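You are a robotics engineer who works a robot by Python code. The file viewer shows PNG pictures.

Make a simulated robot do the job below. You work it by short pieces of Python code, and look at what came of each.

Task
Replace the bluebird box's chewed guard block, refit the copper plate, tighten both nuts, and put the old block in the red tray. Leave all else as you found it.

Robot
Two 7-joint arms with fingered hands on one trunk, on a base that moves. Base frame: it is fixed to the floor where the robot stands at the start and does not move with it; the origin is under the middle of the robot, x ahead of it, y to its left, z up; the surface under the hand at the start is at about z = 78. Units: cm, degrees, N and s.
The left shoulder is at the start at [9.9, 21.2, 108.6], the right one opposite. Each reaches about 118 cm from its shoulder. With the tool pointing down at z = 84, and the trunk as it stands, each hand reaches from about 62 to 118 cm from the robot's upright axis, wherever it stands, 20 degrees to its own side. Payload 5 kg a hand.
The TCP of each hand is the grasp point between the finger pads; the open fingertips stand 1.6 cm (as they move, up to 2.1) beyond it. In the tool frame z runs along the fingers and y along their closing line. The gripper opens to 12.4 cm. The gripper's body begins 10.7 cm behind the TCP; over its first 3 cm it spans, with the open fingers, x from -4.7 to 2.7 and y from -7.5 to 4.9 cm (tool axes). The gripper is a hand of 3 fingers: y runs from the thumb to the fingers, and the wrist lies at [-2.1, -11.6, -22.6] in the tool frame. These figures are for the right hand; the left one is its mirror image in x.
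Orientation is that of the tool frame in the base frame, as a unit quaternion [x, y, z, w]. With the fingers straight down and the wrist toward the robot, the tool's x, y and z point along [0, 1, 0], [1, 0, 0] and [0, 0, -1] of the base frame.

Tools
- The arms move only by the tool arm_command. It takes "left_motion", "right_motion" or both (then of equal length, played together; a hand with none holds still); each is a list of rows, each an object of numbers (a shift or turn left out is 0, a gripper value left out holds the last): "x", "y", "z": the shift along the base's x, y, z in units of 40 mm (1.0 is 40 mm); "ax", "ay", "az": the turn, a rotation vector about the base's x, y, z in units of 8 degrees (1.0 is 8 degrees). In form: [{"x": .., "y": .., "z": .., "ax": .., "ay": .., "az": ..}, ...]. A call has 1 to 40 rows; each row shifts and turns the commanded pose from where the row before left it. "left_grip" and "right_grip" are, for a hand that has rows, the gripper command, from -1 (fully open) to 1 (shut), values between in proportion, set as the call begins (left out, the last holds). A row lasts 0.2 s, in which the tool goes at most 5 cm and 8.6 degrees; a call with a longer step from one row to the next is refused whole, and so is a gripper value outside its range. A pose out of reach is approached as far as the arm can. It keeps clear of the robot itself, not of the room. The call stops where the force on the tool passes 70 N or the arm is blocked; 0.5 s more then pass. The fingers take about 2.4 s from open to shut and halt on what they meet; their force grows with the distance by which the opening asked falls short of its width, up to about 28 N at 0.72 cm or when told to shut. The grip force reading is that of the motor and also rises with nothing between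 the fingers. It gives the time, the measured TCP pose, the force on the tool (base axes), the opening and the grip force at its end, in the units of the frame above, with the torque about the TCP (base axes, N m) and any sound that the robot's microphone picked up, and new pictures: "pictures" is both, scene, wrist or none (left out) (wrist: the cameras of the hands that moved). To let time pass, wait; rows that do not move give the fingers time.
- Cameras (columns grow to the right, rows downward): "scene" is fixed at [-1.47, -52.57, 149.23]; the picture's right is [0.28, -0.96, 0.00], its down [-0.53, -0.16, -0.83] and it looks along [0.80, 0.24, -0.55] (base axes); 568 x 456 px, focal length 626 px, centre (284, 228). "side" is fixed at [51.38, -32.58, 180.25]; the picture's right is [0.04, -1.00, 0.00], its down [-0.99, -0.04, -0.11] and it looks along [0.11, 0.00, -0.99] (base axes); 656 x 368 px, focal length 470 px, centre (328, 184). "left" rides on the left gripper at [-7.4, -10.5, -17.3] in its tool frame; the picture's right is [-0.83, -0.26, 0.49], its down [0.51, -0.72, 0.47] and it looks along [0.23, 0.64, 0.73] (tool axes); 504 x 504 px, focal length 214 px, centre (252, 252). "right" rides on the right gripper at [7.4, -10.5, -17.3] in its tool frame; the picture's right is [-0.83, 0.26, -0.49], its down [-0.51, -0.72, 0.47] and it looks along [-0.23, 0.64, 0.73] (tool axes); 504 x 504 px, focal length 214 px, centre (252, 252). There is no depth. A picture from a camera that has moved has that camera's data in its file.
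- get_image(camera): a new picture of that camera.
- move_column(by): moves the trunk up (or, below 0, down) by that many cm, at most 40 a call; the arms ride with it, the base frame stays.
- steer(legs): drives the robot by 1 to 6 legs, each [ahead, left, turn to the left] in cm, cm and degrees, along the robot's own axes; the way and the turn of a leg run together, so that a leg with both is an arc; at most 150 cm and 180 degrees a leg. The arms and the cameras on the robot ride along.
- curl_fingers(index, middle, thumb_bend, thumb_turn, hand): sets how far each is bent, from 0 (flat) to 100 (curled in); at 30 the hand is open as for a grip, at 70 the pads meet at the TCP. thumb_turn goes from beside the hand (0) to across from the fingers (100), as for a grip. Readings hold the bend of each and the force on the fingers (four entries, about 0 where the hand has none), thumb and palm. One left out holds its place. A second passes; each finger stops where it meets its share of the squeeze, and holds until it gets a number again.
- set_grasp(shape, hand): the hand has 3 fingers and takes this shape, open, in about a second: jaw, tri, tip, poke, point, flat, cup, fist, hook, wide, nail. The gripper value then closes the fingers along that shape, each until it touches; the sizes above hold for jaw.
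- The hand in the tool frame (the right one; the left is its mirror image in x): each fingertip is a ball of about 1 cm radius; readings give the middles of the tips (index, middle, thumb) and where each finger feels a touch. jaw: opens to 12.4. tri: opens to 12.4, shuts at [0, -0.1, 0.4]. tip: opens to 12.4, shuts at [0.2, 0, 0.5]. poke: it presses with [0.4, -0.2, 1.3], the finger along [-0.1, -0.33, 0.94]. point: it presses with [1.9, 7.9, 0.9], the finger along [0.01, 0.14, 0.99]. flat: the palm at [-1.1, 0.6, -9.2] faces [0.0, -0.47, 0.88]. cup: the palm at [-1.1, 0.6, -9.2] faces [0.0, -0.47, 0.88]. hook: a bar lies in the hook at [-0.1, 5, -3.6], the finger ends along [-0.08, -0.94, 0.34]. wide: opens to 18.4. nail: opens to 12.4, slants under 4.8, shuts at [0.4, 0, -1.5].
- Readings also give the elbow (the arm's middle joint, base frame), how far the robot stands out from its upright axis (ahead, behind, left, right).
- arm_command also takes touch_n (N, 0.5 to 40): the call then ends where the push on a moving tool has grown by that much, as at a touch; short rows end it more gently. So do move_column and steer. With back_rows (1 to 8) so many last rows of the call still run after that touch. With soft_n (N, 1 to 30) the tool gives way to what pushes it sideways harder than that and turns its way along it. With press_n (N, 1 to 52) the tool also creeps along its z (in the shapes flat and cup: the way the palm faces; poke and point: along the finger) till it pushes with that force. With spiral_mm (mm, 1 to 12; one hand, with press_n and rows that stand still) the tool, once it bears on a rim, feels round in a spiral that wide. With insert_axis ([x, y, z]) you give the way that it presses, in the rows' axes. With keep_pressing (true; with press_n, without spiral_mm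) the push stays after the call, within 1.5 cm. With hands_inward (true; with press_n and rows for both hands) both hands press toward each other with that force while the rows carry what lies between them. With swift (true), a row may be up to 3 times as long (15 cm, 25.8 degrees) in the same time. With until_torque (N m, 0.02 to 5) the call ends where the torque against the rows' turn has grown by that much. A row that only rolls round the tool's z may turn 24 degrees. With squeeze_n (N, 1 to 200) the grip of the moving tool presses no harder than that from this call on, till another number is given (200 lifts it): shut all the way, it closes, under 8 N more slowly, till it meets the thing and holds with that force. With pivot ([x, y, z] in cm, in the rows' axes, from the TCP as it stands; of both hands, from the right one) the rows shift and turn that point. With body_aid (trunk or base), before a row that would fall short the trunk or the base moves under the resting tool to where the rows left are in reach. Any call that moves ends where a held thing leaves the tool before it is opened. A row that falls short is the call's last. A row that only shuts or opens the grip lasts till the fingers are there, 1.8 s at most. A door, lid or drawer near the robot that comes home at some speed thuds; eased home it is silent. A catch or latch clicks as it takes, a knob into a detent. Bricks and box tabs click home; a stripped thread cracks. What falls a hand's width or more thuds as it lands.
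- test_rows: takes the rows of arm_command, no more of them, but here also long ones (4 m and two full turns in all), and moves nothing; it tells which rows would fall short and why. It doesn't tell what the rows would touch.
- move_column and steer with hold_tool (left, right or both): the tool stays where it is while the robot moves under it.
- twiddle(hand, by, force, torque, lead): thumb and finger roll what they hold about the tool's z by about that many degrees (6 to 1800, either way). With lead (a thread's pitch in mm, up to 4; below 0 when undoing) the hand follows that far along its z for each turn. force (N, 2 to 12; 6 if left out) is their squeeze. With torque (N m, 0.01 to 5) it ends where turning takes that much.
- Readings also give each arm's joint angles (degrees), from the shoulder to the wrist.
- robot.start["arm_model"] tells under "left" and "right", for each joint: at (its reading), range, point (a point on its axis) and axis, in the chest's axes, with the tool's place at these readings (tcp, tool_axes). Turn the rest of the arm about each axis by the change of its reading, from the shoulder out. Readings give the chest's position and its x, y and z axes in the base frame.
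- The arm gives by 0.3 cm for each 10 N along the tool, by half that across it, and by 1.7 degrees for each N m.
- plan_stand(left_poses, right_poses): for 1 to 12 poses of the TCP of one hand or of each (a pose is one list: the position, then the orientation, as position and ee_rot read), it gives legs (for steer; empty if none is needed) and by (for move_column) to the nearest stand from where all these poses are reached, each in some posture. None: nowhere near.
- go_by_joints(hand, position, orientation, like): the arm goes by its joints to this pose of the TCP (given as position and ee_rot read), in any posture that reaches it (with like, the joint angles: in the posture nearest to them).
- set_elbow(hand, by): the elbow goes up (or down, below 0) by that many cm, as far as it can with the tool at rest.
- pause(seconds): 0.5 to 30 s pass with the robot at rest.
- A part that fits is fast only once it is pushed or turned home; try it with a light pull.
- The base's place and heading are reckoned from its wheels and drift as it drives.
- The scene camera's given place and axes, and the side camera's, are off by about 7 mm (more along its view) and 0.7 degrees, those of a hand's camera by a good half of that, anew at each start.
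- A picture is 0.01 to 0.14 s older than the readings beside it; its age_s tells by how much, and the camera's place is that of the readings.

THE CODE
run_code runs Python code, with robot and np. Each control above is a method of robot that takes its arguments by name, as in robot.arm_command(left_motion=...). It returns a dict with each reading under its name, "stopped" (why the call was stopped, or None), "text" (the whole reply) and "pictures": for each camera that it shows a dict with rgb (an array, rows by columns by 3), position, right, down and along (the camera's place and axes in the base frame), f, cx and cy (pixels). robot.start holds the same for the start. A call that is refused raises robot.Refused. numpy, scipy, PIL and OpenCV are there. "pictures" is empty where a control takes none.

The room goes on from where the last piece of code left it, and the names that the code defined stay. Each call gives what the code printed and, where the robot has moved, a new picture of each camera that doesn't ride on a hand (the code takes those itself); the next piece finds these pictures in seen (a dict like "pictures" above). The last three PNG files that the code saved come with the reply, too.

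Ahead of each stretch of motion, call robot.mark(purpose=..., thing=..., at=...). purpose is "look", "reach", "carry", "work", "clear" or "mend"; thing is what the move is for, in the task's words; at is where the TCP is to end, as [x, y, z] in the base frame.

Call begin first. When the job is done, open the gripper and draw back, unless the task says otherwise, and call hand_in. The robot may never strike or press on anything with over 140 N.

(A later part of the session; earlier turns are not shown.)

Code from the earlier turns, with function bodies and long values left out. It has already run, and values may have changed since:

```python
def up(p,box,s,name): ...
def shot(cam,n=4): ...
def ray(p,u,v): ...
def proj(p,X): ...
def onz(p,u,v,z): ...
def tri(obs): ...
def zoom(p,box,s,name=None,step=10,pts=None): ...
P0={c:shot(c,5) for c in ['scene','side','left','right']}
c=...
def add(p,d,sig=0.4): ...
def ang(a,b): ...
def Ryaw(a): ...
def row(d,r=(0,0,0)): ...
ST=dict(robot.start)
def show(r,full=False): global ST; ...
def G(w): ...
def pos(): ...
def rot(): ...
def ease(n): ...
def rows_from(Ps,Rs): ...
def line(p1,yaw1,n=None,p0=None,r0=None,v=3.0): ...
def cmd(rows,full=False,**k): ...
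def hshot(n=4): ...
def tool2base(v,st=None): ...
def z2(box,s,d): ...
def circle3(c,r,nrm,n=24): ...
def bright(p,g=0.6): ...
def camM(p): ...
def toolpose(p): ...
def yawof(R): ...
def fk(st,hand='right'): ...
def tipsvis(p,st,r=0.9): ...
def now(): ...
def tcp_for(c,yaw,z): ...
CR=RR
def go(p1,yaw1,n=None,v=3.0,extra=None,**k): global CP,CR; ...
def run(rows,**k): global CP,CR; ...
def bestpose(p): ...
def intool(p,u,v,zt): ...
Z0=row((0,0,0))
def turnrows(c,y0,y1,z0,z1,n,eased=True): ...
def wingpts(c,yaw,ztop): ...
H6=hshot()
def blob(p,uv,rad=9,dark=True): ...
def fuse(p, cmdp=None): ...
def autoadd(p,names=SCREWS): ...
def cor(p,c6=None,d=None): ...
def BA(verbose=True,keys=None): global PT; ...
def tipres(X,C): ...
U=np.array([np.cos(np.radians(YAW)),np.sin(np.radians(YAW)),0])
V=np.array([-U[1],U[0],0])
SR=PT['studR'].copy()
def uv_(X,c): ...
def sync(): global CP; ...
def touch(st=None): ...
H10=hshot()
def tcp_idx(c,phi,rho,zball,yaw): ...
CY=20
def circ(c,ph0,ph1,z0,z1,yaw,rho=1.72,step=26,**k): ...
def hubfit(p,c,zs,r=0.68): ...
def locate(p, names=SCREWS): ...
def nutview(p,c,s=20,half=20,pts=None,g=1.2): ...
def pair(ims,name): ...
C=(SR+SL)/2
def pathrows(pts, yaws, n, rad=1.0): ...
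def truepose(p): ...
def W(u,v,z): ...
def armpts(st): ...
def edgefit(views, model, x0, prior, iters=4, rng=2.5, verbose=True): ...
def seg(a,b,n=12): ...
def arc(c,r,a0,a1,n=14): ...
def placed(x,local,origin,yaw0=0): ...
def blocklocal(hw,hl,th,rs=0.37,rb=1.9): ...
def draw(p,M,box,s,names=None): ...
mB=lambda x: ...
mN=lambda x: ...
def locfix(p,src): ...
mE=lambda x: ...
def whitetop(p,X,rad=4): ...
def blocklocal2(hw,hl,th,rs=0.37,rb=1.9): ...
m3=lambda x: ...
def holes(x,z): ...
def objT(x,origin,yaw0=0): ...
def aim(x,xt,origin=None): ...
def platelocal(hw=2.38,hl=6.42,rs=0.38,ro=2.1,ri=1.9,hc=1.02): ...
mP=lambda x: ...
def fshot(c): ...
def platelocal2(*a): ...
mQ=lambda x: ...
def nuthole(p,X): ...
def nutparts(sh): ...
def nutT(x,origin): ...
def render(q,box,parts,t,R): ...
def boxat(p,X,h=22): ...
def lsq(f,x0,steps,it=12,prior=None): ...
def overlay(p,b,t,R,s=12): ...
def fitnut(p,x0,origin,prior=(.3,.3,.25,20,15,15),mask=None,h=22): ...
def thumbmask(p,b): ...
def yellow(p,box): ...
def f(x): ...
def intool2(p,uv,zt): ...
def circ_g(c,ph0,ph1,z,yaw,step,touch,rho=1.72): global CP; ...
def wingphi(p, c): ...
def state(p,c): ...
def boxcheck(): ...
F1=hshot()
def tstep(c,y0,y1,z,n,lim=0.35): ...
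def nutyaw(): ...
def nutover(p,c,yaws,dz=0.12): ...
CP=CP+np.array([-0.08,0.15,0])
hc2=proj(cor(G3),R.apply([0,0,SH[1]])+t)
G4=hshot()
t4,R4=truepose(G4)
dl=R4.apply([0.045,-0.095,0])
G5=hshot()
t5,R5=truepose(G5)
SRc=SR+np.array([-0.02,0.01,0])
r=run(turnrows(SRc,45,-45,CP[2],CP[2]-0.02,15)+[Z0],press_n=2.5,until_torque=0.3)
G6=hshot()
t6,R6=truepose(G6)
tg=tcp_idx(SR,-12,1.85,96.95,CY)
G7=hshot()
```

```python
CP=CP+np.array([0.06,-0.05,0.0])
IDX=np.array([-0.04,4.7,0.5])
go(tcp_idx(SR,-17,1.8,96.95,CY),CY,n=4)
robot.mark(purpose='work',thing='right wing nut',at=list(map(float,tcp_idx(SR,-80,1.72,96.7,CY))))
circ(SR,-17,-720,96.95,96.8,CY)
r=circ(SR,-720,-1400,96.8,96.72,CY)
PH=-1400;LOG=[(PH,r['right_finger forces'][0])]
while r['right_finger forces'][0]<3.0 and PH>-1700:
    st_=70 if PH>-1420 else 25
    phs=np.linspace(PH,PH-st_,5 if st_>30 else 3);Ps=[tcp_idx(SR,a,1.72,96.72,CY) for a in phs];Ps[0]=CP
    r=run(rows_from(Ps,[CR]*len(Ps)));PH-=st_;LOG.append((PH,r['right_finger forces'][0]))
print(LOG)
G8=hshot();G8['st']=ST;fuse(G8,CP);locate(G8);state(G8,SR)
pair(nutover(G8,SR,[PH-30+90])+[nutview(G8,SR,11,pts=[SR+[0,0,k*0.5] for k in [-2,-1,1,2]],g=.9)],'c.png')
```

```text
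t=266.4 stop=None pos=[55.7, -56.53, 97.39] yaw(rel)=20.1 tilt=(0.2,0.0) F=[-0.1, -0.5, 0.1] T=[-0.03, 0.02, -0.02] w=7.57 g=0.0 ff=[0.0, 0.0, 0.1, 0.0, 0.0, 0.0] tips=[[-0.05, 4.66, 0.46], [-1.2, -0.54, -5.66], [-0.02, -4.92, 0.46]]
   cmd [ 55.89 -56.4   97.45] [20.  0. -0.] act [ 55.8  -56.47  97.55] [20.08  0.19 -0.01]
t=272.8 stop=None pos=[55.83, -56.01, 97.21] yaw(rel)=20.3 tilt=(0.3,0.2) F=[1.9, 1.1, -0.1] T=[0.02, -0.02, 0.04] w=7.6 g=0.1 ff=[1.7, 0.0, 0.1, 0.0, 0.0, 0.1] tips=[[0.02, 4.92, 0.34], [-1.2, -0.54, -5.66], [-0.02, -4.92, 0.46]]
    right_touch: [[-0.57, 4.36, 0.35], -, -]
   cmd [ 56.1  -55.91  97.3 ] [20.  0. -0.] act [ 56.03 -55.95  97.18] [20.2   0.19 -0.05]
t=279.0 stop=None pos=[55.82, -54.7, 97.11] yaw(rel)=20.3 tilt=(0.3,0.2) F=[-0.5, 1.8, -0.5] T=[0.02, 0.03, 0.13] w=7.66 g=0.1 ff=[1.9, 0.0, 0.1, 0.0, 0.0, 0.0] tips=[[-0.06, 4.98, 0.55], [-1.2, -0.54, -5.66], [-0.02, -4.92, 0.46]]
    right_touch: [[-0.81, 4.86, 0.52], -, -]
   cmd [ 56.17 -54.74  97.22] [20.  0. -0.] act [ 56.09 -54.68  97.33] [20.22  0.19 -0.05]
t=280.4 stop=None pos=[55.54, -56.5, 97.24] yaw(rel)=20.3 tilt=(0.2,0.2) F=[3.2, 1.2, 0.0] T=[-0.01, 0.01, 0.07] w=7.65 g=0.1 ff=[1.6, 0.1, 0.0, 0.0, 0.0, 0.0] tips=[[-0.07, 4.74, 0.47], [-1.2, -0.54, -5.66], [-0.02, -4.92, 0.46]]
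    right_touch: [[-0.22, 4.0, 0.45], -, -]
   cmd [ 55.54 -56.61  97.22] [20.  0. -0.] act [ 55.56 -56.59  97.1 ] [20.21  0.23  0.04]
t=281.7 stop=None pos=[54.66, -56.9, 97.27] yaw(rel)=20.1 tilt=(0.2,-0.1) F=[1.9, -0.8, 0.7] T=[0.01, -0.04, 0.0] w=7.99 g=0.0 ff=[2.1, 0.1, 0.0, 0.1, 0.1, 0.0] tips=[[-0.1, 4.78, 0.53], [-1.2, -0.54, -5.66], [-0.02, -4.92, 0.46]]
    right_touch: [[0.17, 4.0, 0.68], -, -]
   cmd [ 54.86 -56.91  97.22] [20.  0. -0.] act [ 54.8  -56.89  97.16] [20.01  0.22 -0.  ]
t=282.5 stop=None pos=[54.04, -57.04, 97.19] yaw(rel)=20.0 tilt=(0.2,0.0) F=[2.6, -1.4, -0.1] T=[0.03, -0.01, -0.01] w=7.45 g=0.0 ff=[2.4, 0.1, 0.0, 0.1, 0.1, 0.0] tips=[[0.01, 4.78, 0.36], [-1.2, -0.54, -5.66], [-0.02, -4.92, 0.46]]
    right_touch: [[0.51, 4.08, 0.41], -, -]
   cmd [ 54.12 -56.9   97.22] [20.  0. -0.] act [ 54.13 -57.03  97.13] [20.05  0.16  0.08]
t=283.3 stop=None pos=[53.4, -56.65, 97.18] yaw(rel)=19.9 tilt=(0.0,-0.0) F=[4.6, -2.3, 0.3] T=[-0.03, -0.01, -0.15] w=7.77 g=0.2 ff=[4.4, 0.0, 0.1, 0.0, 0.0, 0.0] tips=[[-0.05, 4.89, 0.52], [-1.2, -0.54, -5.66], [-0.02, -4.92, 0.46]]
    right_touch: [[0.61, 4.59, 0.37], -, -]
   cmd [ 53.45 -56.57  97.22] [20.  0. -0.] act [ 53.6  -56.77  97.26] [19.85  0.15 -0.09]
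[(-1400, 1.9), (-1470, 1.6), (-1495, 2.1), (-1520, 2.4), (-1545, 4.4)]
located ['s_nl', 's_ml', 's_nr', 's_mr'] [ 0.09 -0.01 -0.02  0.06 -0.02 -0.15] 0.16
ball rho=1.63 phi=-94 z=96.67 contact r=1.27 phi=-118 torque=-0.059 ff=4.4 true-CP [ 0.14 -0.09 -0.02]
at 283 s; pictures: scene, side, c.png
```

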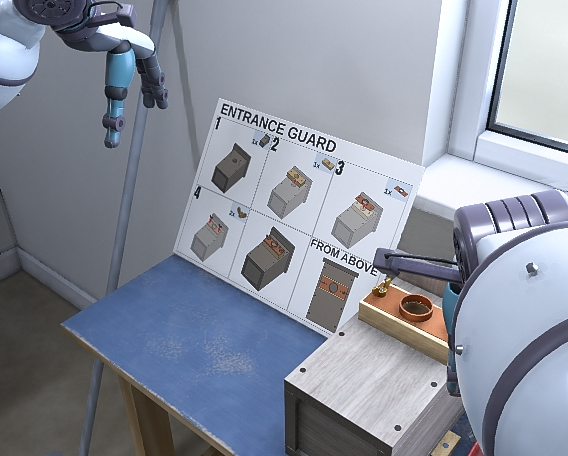

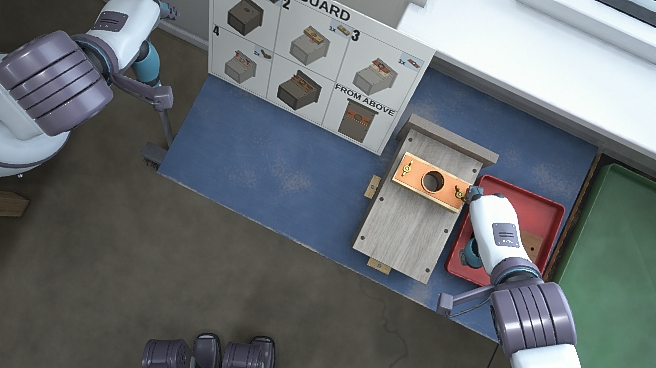

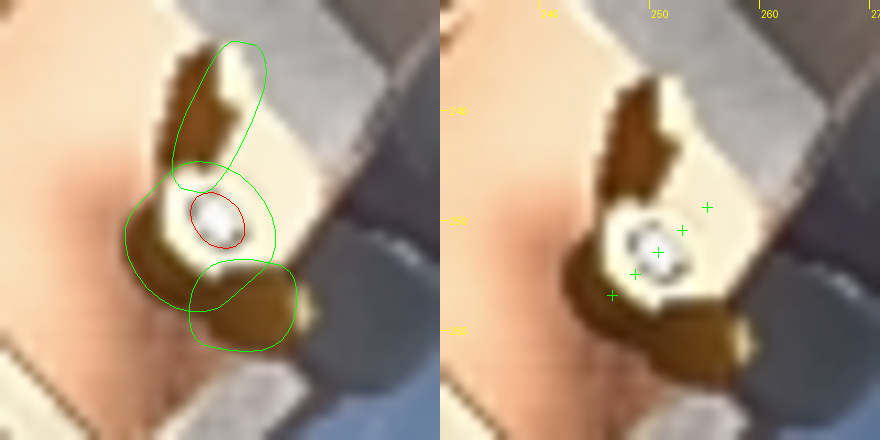

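```python
PC=np.array([0.12,-0.1,0])
robot.mark(purpose='reach',thing='right wing nut',at=list(map(float,tcp_for(SR,107,96.95))))
back=np.cos(np.radians(-40))*U+np.sin(np.radians(-40))*V
run([row(back*0.4),row(back*0.15+[0,0,0.9]),row((0,0,1.5))])
run(pathrows([tcp_for(SR,107,99.2)],[107],14),right_grip=G(1.8),squeeze_n=200)
J1=hshot();J1['st']=ST;fuse(J1,CP);locate(J1);t,R=truepose(J1);print(t-CP,yawof(R),'stud in tool',R.inv().apply(SR-t),ST['right_elbow'])
pair(nutover(J1,SR,[-33])+[zoom(bright(cor(J1),0.9),(200,250,300,350),6,pts=[SR]+tipsvis(J1,ST))],'c.png')
```

```text
t=284.4 stop=None pos=[53.45, -57.1, 99.58] yaw(rel)=19.9 tilt=(0.3,0.0) F=[0.0, 0.0, 1.0] T=[0.01, 0.02, 0.01] w=7.39 g=0.0 ff=[0.0, 0.1, 0.0, 0.0, 0.1, 0.1] tips=[[0.02, 4.59, 0.5], [-1.2, -0.54, -5.66], [-0.02, -4.92, 0.46]]
   cmd [ 53.7  -57.07  99.62] [20.  0. -0.] act [ 53.66 -57.07  99.71] [20.03  0.25 -0.03]
t=287.6 stop=None pos=[59.2, -55.55, 99.26] yaw(rel)=107.2 tilt=(-0.1,-0.1) F=[0.1, -0.5, 0.5] T=[0.01, 0.0, 0.0] w=1.77 g=0.0 ff=[0.0, 0.0, 0.1, 0.0, 0.0, 0.0] tips=[[0.28, 1.84, 0.54], [-1.25, -0.39, -5.58], [0.04, -2.01, 0.4]]
   cmd [ 59.34 -55.47  99.2 ] [107.   0.  -0.] act [ 59.41 -55.49  99.31] [107.18  -0.13  -0.1 ]
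located [] [0. 0. 0. 0. 0. 0.] 0.0
[-0.02396453 -0.03326164  0.05732169] [107.19  -0.12  -0.11] stud in tool [ 0.10752323 -0.05856794  3.17934507] [18.69, -68.3, 105.63]
at 288 s; pictures: scene, side, c.png
```

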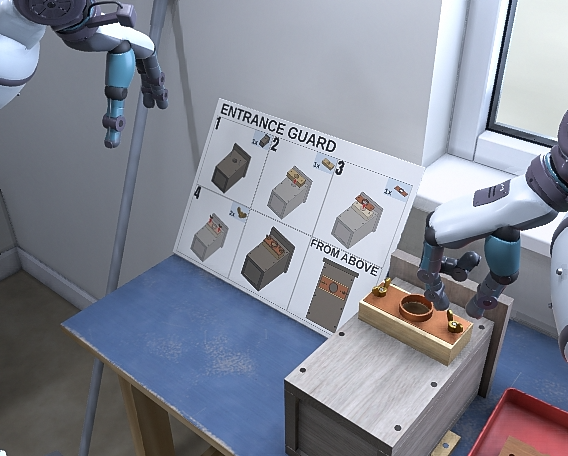

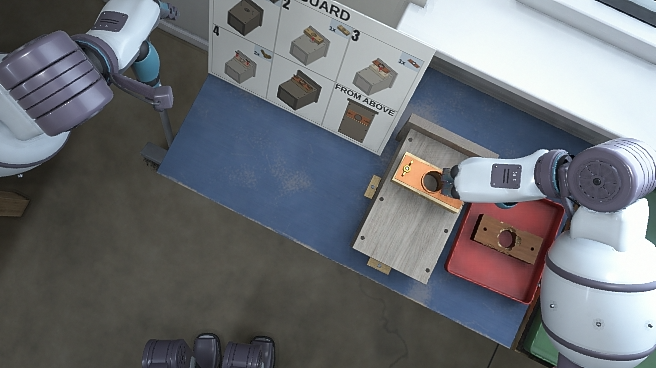

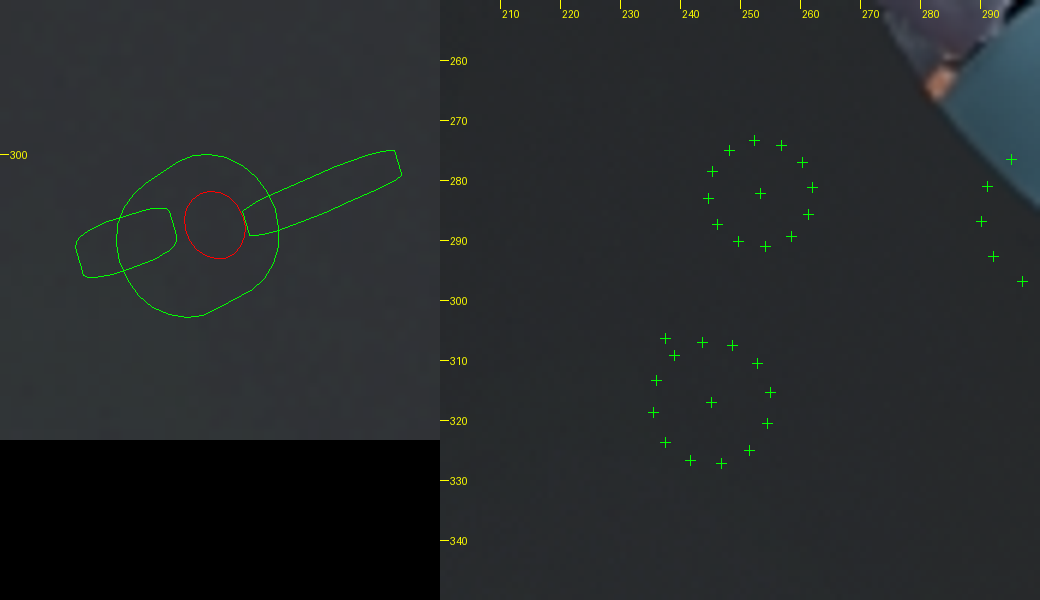

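```python
print(ST['right_joint angles'],H6['st']['right_joint angles'],F1['st']['right_joint angles'],H10['st']['right_joint angles'])
A=armpts(ST);cam=J1['position'];print([uv_(p,C) for p in A[3:]],uv_(cam,C))
def dseg(p,a,b): t=np.clip((p-a)@(b-a)/((b-a)@(b-a)),0,1);return np.linalg.norm(p-a-t*(b-a)),t
for h in [J1,H6,H10,F1,G4,G7]:
    A=armpts(h['st']);print(np.round(dseg(h['position'],A[4],A[5]),2),h['st']['right_joint angles'][4:],h['st']['right_elbow'])
up(J1,None,1.6,'a.png');zoom(fshot('scene'),(400,150,568,380),4,'b.png',pts=[cam,SR])
```

```text
[88.0, 81.5, -30.5, 91.6, 121.5, -99.9, -67.1] [5.8, 99.7, 34.6, 90.3, 135.7, -90.4, -84.2] [13.6, 108.2, 23.7, 99.0, 140.3, -70.8, -67.5] [7.1, 105.3, 27.0, 88.3, 140.3, -91.5, -96.8]
[array([-31.99, -33.  , 105.66]), array([-18.73, -29.51, 110.61]), array([  5.46, -15.63, 121.74]), array([  4.5 , -12.47, 117.35])] [ -3.92 -17.33 116.53]
[3.53 0.66] [121.5, -99.9, -67.1] [18.69, -68.3, 105.63]
[5.03 0.68] [135.7, -90.4, -84.2] [17.53, -68.08, 116.13]
[5.95 0.69] [140.3, -91.5, -96.8] [19.8, -66.96, 119.09]
[7.92 0.75] [140.3, -70.8, -67.5] [19.08, -66.08, 122.48]
[10.91  0.99] [112.3, -50.0, -13.4] [5.73, -67.39, 120.82]
[10.98  1.  ] [97.0, -48.7, 22.8] [0.73, -65.05, 126.05]
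at 288 s; pictures: a.png, b.png
```

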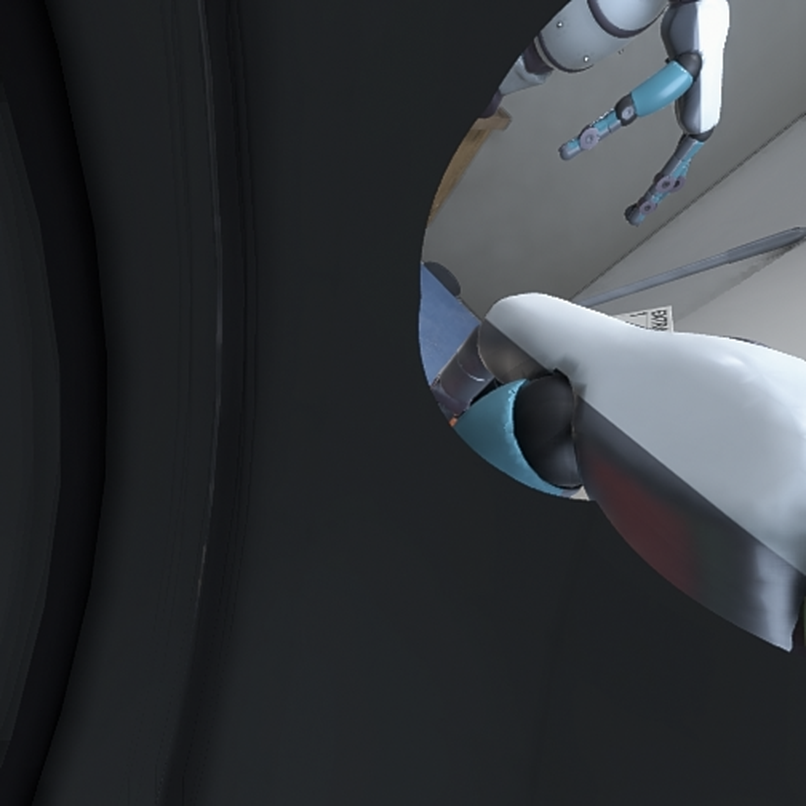

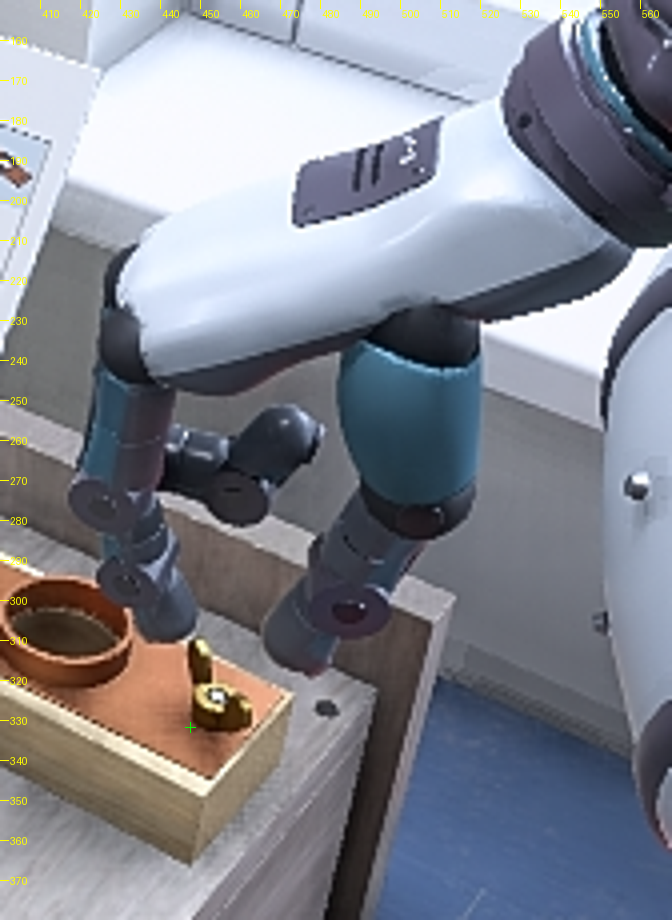

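```python
go(tcp_for(SR,107,96.93),107,n=4)
robot.mark(purpose='work',thing='right wing nut',at=list(map(float,tcp_for(SR,-15,96.95))))
run([Z0],right_grip=G(0.8))
PC=np.array([0.03,-0.1,0])
r=run(turnrows(SR,107,45,96.93,96.93,10)+[Z0],until_torque=0.33);print('nut yaw',nutyaw())
if not r['stopped']:
    PC=np.array([-0.18,-0.1,0])
    r=run(turnrows(SR,45,12,96.93,96.93,7,False)+[Z0],until_torque=0.25);print('nut yaw',nutyaw())
J2=hshot();J2['st']=ST;fuse(J2,CP);locate(J2);t,R=truepose(J2);print(t-CP,yawof(R),'stud in tool',R.inv().apply(SR-t))
pair(nutover(J2,SR,[-80,-90]),'c.png')
```

```text
t=288.6 stop=None pos=[59.13, -55.57, 96.97] yaw(rel)=107.1 tilt=(-0.2,-0.2) F=[0.4, 0.7, -0.2] T=[0.01, 0.0, 0.02] w=1.77 g=0.0 ff=[0.0, 0.0, 0.1, 0.1, 0.0, 0.1] tips=[[0.28, 1.84, 0.54], [-1.25, -0.39, -5.58], [0.04, -2.01, 0.4]]
   cmd [ 59.34 -55.47  96.93] [107.   0.  -0.] act [ 59.3  -55.5   96.84] [107.11  -0.08  -0.15]
t=289.7 stop=None pos=[59.16, -55.5, 97.03] yaw(rel)=107.1 tilt=(-0.3,-0.2) F=[1.8, -1.4, 2.7] T=[-0.04, 0.0, 0.02] w=1.19 g=5.4 ff=[1.1, 0.1, 0.0, 0.0, 3.2, 0.0] tips=[[0.28, 1.13, 0.4], [-1.28, -0.42, -5.99], [-0.05, -1.4, 0.34]]
    left_mean force: [-0.04, 0.05, 0.18]
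    right_mean force: [0.04, -0.68, 0.98]
    right_touch: [[0.1, 0.59, 1.03], -, [0.31, -0.71, 0.64]]
   cmd [ 59.34 -55.47  96.93] [107.   0.  -0.] act [ 59.3  -55.48  97.04] [107.12  -0.21  -0.17]
t=292.4 stop=None pos=[59.15, -55.54, 97.06] yaw(rel)=45.4 tilt=(0.2,0.1) F=[-0.5, -0.9, 2.8] T=[0.01, 0.02, 0.1] w=0.62 g=1.5 ff=[5.8, 0.1, 0.0, 0.0, 6.3, 0.1] tips=[[0.29, 1.13, 0.51], [-1.31, -0.36, -6.78], [-0.56, -1.58, 0.24]]
    right_touch: [[-0.25, 0.8, 0.51], -, [0.37, -1.08, 0.41]]
   cmd [ 59.31 -55.55  96.93] [45.  0. -0.] act [ 59.27 -55.44  97.14] [45.45  0.11  0.2 ]
nut yaw -70.35711981597981
t=294.6 stop=None pos=[59.2, -55.39, 97.01] yaw(rel)=12.6 tilt=(0.1,0.5) F=[-0.2, -1.5, 3.2] T=[0.05, -0.02, 0.3] w=0.62 g=0.3 ff=[10.9, 0.0, 0.1, 0.0, 12.0, 0.1] tips=[[0.22, 1.21, 0.53], [-1.34, -0.4, -5.79], [-0.91, -1.57, 0.3]]
    right_touch: [[-0.36, 1.08, 0.48], -, [-0.12, -1.49, 0.15]]
   cmd [ 59.34 -55.4   96.93] [12.  0. -0.] act [ 59.26 -55.51  97.08] [12.5   0.15  0.39]
nut yaw -88.47645516565896
located ['s_ml', 's_fl', 's_mr'] [ 0.08  0.08  0.01  0.07 -0.05 -0.1 ] 0.22
[0.02160391 0.05736597 0.09598646] [12.68  0.13  0.42] stud in tool [-0.24562376 -0.10920851  0.94689896]
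at 295 s; pictures: scene, side, c.png
```

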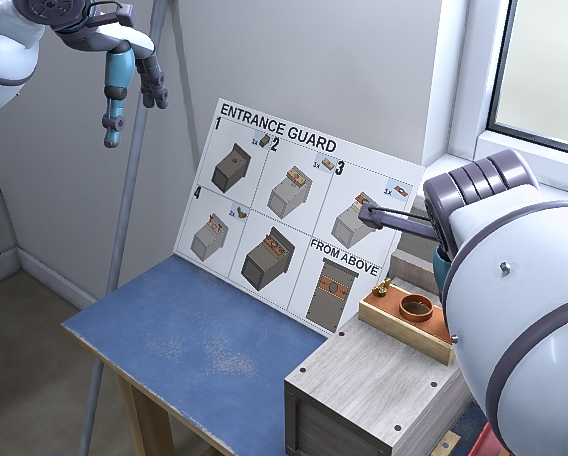

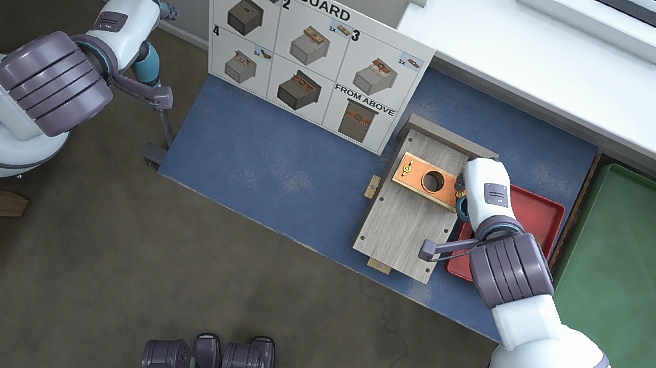

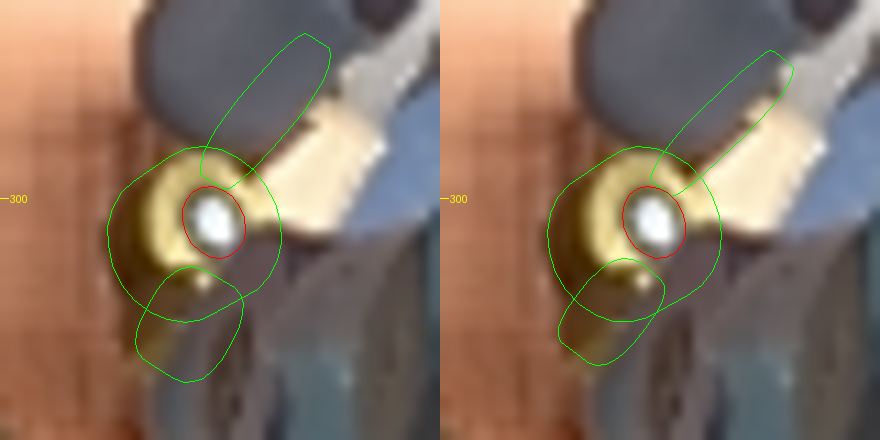

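```python
PC=np.array([-0.27,-0.1,0])
print(CP, CR)
robot.mark(purpose='work',thing='right wing nut',at=[float(v) for v in tcp_for(SR,-3,96.93)])
r=run(turnrows(SR,12,-3,96.93,96.93,4,False)+[Z0]*3,until_torque=0.15)
print(r['text'])
```

```text
[ 59.34407105 -55.39785948  96.93      ] Rotation.from_matrix(array([[ 0.19936793,  0.9799247 ,  0.        ],
                            [ 0.9799247 , -0.19936793,  0.        ],
                            [ 0.        ,  0.        , -1.        ]]))
t=296.5 stop=None pos=[59.3, -55.44, 97.03] yaw(rel)=-2.5 tilt=(-0.2,-0.0) F=[-0.3, -0.7, 2.9] T=[0.06, 0.03, 0.39] w=0.61 g=0.4 ff=[13.6, 0.0, 0.0, 0.0, 14.2, 0.0] tips=[[0.22, 1.21, 0.53], [-1.34, -0.4, -5.79], [-1.16, -1.55, 0.34]]
    left_mean force: [-0.12, -0.08, 0.0]
    right_mean force: [0.54, -0.98, 2.71]
    right_touch: [[-0.33, 1.03, 0.55], -, [-0.21, -1.6, -0.03]]
   cmd [ 59.42 -55.36  96.93] [-3.  0. -0.] act [ 59.43 -55.3   96.99] [-2.43 -0.22  0.03]
t: 296.5
left_position: [76.7, -5.9, 109.6]
left_ee_rot: [0.707, 0.707, 0.0, 0.0]
left_wrist_force: [-0.3, -0.3, -0.4]
left_mean force: [-0.12, -0.08, 0.0]
left_torque: [-0.04, 0.0, -0.02]
left_width: 12.38
left_grasp_force: 0.1
left_shape: jaw
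left_bend: [30.0, 30.0, 30.0, 97.0]
left_finger forces: [0.1, 0.0, 0.0, 0.1, 0.0, 0.0]
left_fingertips: [[-0.92, 7.11, 0.46], [1.64, 7.06, 0.51], [0.02, -7.2, 0.18]]
left_joint angles: [118.6, 14.5, -51.2, 99.7, 47.4, -115.0, 60.1]
left_elbow: [56.65, 30.4, 105.33]
right_position: [59.3, -55.44, 97.03]
right_ee_rot: [0.848, 0.53, 0.001, 0.001]
right_wrist_force: [-0.3, -0.7, 2.9]
right_mean force: [0.54, -0.98, 2.71]
right_torque: [0.06, 0.03, 0.39]
right_width: 0.61
right_grasp_force: 0.4
right_shape: tip
right_bend: [68.0, 94.0, 68.0, 100.0]
right_finger forces: [13.6, 0.0, 0.0, 0.0, 14.2, 0.0]
right_fingertips: [[0.22, 1.21, 0.53], [-1.34, -0.4, -5.79], [-1.16, -1.55, 0.34]]
right_touch: [[-0.33, 1.03, 0.55], -, [-0.21, -1.6, -0.03]]
right_joint angles: [66.8, 106.8, -26.6, 123.1, 73.9, -64.4, 58.7]
right_elbow: [6.19, -67.18, 121.11]
right joints allow a turn about the tool's z of: [140.0, -140.0]
trunk travel left (down, up): [-27.7, 28.6]
robot x, y, heading: [-0.23, -0.21, -0.2]
stands out: [86.2, 29.7, 38.9, 76.2]
chest position: [8.21, -0.01, 110.11]
chest axes: [[0.8095, 0.0, -0.5871], [0.0, 1.0, -0.0001], [0.5871, 0.0001, 0.8095]]
at 297 s; pictures: scene, side
```

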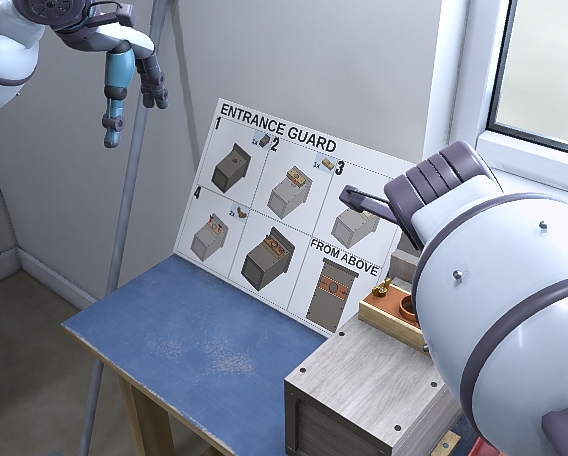

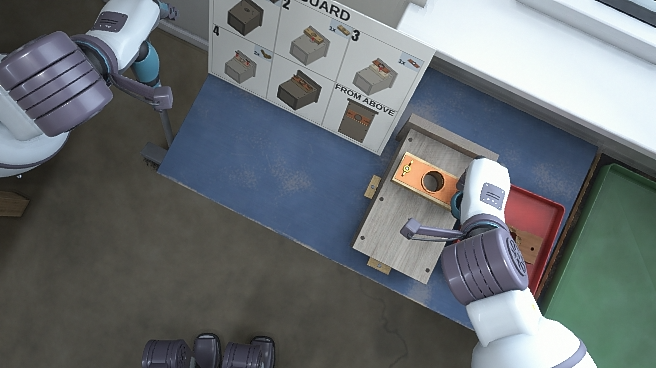

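```python
import inspect
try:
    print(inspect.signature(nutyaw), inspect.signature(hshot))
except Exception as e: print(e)
try:
    print(nutyaw())
except Exception as e: print('err',e)
```

```text
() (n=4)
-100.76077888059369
at 297 s; pictures: none, as the robot has not moved
```

```python
r=run(turnrows(SR,-3,-10,96.93,96.93,2,False)+[Z0]*3,until_torque=0.1)
print(r['right_torque'], r['right_finger forces'], r['stopped'], [k for k in r if 'sound' in k.lower()])
print(nutyaw())
```

```text
t=297.6 stop=None pos=[59.32, -55.43, 97.03] yaw(rel)=-9.1 tilt=(-0.0,0.4) F=[0.5, -0.3, 3.2] T=[0.07, -0.02, 0.44] w=0.61 g=0.7 ff=[14.3, 0.1, 0.0, 0.0, 15.6, 0.1] tips=[[0.37, 1.16, 0.52], [-1.34, -0.4, -5.79], [-1.25, -1.57, 0.18]]
    left_mean force: [-0.05, 0.29, 0.1]
    right_mean force: [0.2, -1.59, 2.71]
    right_touch: [[-0.34, 1.08, 0.48], -, [-0.26, -1.52, -0.03]]
   cmd [ 59.44 -55.38  96.93] [-10.   0.  -0.] act [ 59.29 -55.32  97.01] [-9.28 -0.02  0.37]
[0.07, -0.02, 0.44] [14.3, 0.1, 0.0, 0.0, 15.6, 0.1] None []
-106.59925867304258
at 298 s; pictures: scene, side
```

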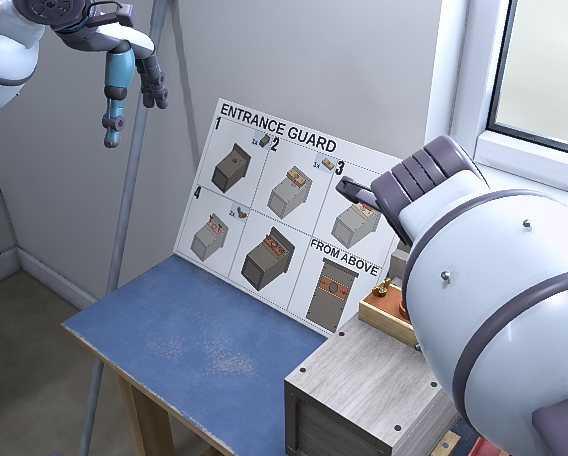

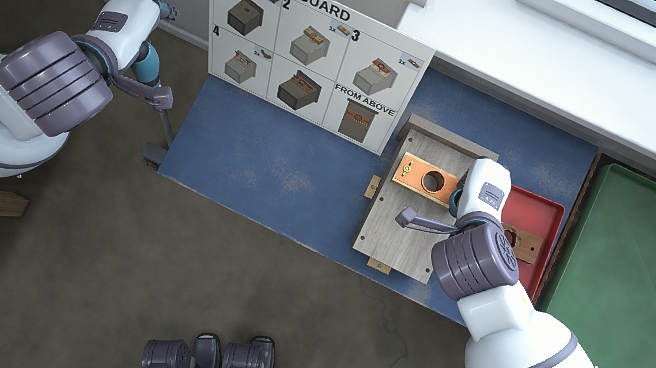

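```python
PC=np.array([0.1,-0.1,0])
robot.mark(purpose='clear',thing='right wing nut',at=[float(v) for v in tcp_for(SR,22,99.65)])
r=run(turnrows(SR,-10,22,96.93,97.05,4,False)+[row((0,0,d)) for d in [0.6,1.0,1.0]],right_grip=G(1.8))
print(nutyaw())
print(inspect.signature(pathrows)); 
print(robot.start['right_position'], robot.start['right_ee_rot'])
```

```text
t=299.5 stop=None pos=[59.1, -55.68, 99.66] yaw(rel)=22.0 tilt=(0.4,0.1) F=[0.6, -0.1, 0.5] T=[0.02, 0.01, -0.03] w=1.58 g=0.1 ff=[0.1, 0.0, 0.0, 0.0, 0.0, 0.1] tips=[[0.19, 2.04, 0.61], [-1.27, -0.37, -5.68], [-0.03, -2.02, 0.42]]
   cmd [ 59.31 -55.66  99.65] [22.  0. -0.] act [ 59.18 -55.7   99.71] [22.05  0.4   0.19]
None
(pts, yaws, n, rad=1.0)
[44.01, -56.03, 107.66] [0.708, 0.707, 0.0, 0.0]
at 299 s; pictures: scene, side
```

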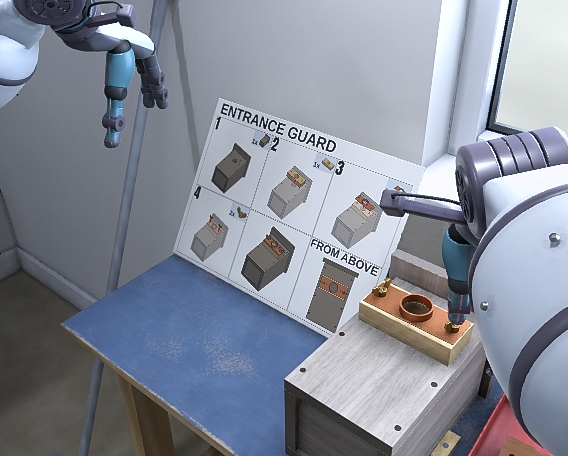

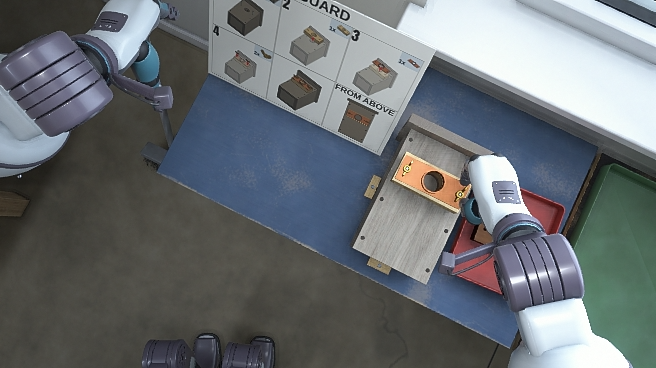

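```python
h=hshot()
from PIL import Image
im=h['rgb'] if isinstance(h,dict) else h
print(type(im), getattr(im,'shape',None))
Image.fromarray(np.clip(im,0,255).astype(np.uint8)).resize((1260,1260),Image.LANCZOS).save('h_final.png')
```

```text
<class 'numpy.ndarray'> (504, 504, 3)
at 299 s; pictures: h_final.png
```

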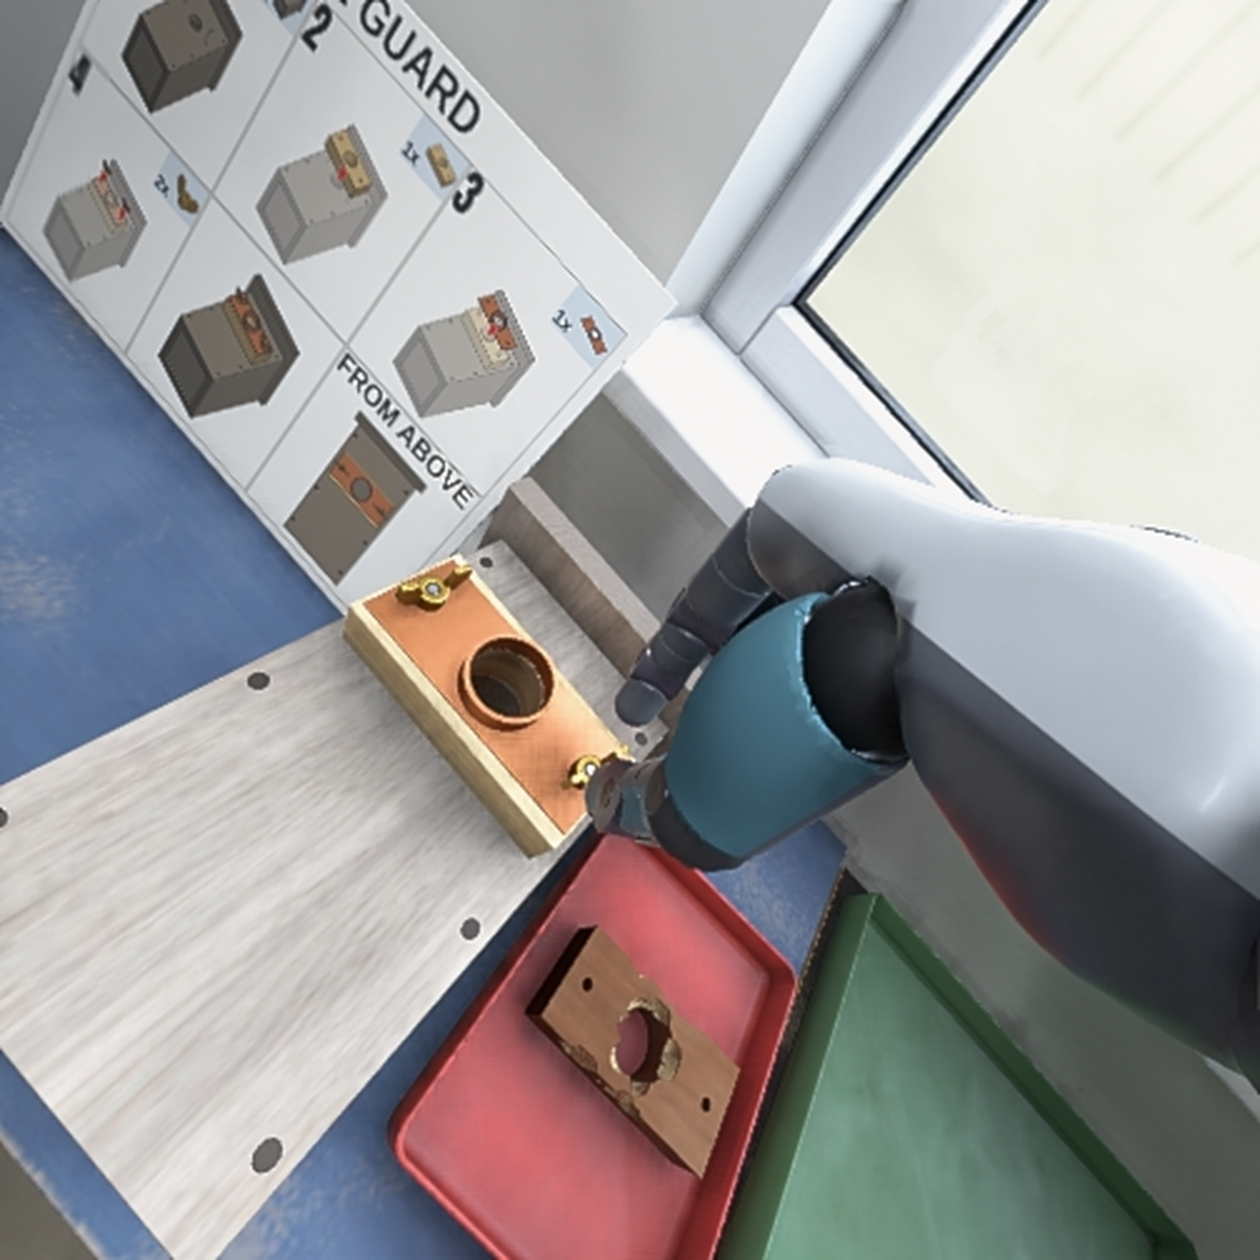

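```python
PC=np.array([0.,0.,0.])
end=np.array([44.0,-56.0,108.0])
robot.mark(purpose='clear',thing='bluebird box',at=[44.0,-56.0,108.0])
p0=np.array(CP,float)
rows=pathrows([p0,p0+np.array([-0.5,0,5.5]),end],[22,22.5,23.5],10)
for q in rows: print({k:round(v,2) for k,v in q.items()})
```

```text
{'x': np.float64(-0.01), 'y': np.float64(0.0), 'z': np.float64(0.12), 'ax': np.float64(0.0), 'ay': np.float64(0.0), 'az': np.float64(0.0)}
{'x': np.float64(-0.03), 'y': np.float64(0.0), 'z': np.float64(0.5), 'ax': np.float64(0.0), 'ay': np.float64(0.0), 'az': np.float64(0.02)}
{'x': np.float64(-0.07), 'y': np.float64(0.0), 'z': np.float64(0.68), 'ax': np.float64(0.0), 'ay': np.float64(0.0), 'az': np.float64(0.03)}
{'x': np.float64(-0.16), 'y': np.float64(-0.0), 'z': np.float64(0.25), 'ax': np.float64(0.0), 'ay': np.float64(0.0), 'az': np.float64(0.03)}
{'x': np.float64(-0.4), 'y': np.float64(-0.01), 'z': np.float64(0.2), 'ax': np.float64(0.0), 'ay': np.float64(0.0), 'az': np.float64(0.03)}
{'x': np.float64(-0.62), 'y': np.float64(-0.01), 'z': np.float64(0.16), 'ax': np.float64(0.0), 'ay': np.float64(0.0), 'az': np.float64(0.02)}
{'x': np.float64(-0.75), 'y': np.float64(-0.02), 'z': np.float64(0.11), 'ax': np.float64(0.0), 'ay': np.float64(0.0), 'az': np.float64(0.02)}
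{'x': np.float64(-0.75), 'y': np.float64(-0.02), 'z': np.float64(0.06), 'ax': np.float64(0.0), 'ay': np.float64(0.0), 'az': np.float64(0.02)}
{'x': np.float64(-0.63), 'y': np.float64(-0.02), 'z': np.float64(0.02), 'ax': np.float64(0.0), 'ay': np.float64(0.0), 'az': np.float64(0.01)}
{'x': np.float64(-0.42), 'y': np.float64(-0.01), 'z': np.float64(0.0), 'ax': np.float64(0.0), 'ay': np.float64(0.0), 'az': np.float64(0.01)}
at 299 s; pictures: none, as the robot has not moved
```

```python
r=run(rows+[Z0]*2,right_grip=-1)
print(r['right_width'], r['right_position'], r['stopped'])
```

```text
t=302.1 stop=None pos=[43.87, -56.08, 107.93] yaw(rel)=23.6 tilt=(0.5,-0.2) F=[0.0, 0.1, 1.1] T=[0.01, 0.04, 0.0] w=11.55 g=0.1 ff=[0.1, 0.0, 0.0, 0.0, 0.0, 0.0] tips=[[0.03, 6.91, 0.46], [-1.27, -0.37, -5.68], [0.04, -7.18, 0.25]]
    left_mean force: [-0.37, 0.16, -0.07]
    right_mean force: [-0.62, 0.36, 0.34]
   cmd [ 44. -56. 108.] [23.5  0.  -0. ] act [ 44.05 -56.04 107.99] [23.55  0.32 -0.14]
11.55 [43.87, -56.08, 107.93] None
at 303 s; pictures: scene, side
```

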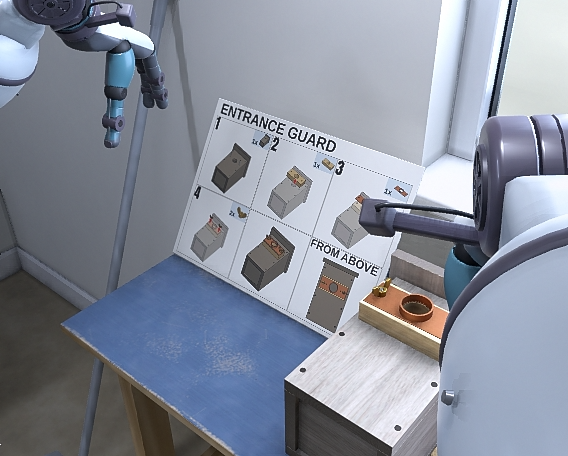

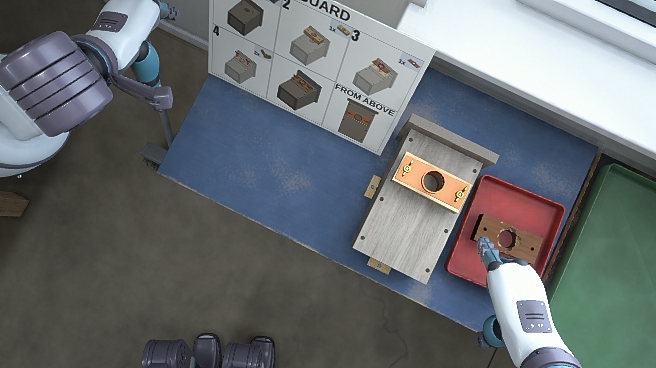

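```python
a=P0['side']['rgb']; b=seen['side']['rgb']
Image.fromarray(np.vstack([a,b]).astype(np.uint8)).resize((1312,1472),Image.LANCZOS).save('cmp_side.png')
h=hshot()
Image.fromarray(np.clip(h,0,255).astype(np.uint8)).resize((1260,1260),Image.LANCZOS).save('h_final2.png')
c=Image.fromarray(b.astype(np.uint8)).crop((350,110,580,300)).resize((1150,950),Image.LANCZOS); c.save('side_zoom.png')
```

```text
Traceback (most recent call last):
  File "code103", line 4, in <module>
    Image.fromarray(np.clip(h,0,255).astype(np.uint8)).resize((1260,1260),Image.LANCZOS).save('h_final2.png')
                    ~~~~~~~^^^^^^^^^
TypeError: '>=' not supported between instances of 'dict' and 'int'
at 305 s; pictures: cmp_side.png
```

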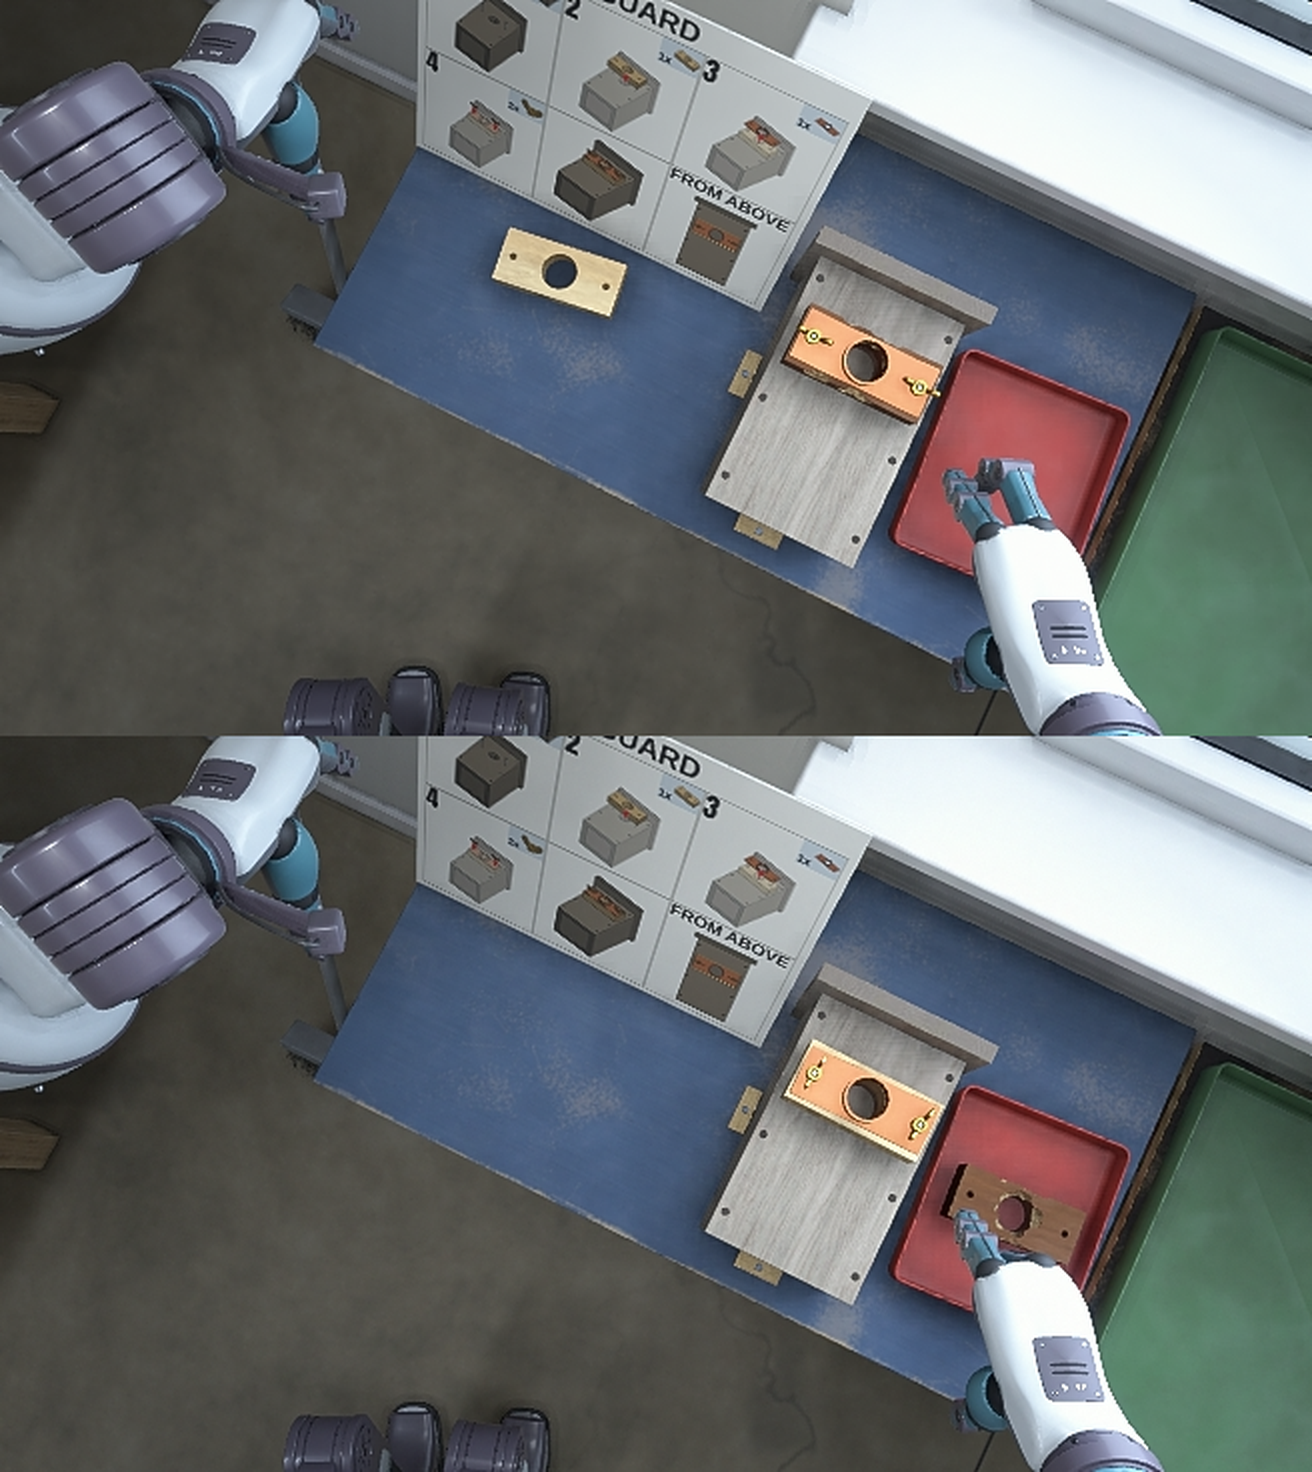

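```python
im=np.clip(h['rgb'],0,255).astype(np.uint8)
Image.fromarray(im).resize((1260,1260),Image.LANCZOS).save('h_final2.png')
c=Image.fromarray(b.astype(np.uint8)).crop((380,135,490,225)).resize((1100,900),Image.LANCZOS); c.save('side_zoom.png')
```

```text
at 305 s; pictures: h_final2.png, side_zoom.png
```

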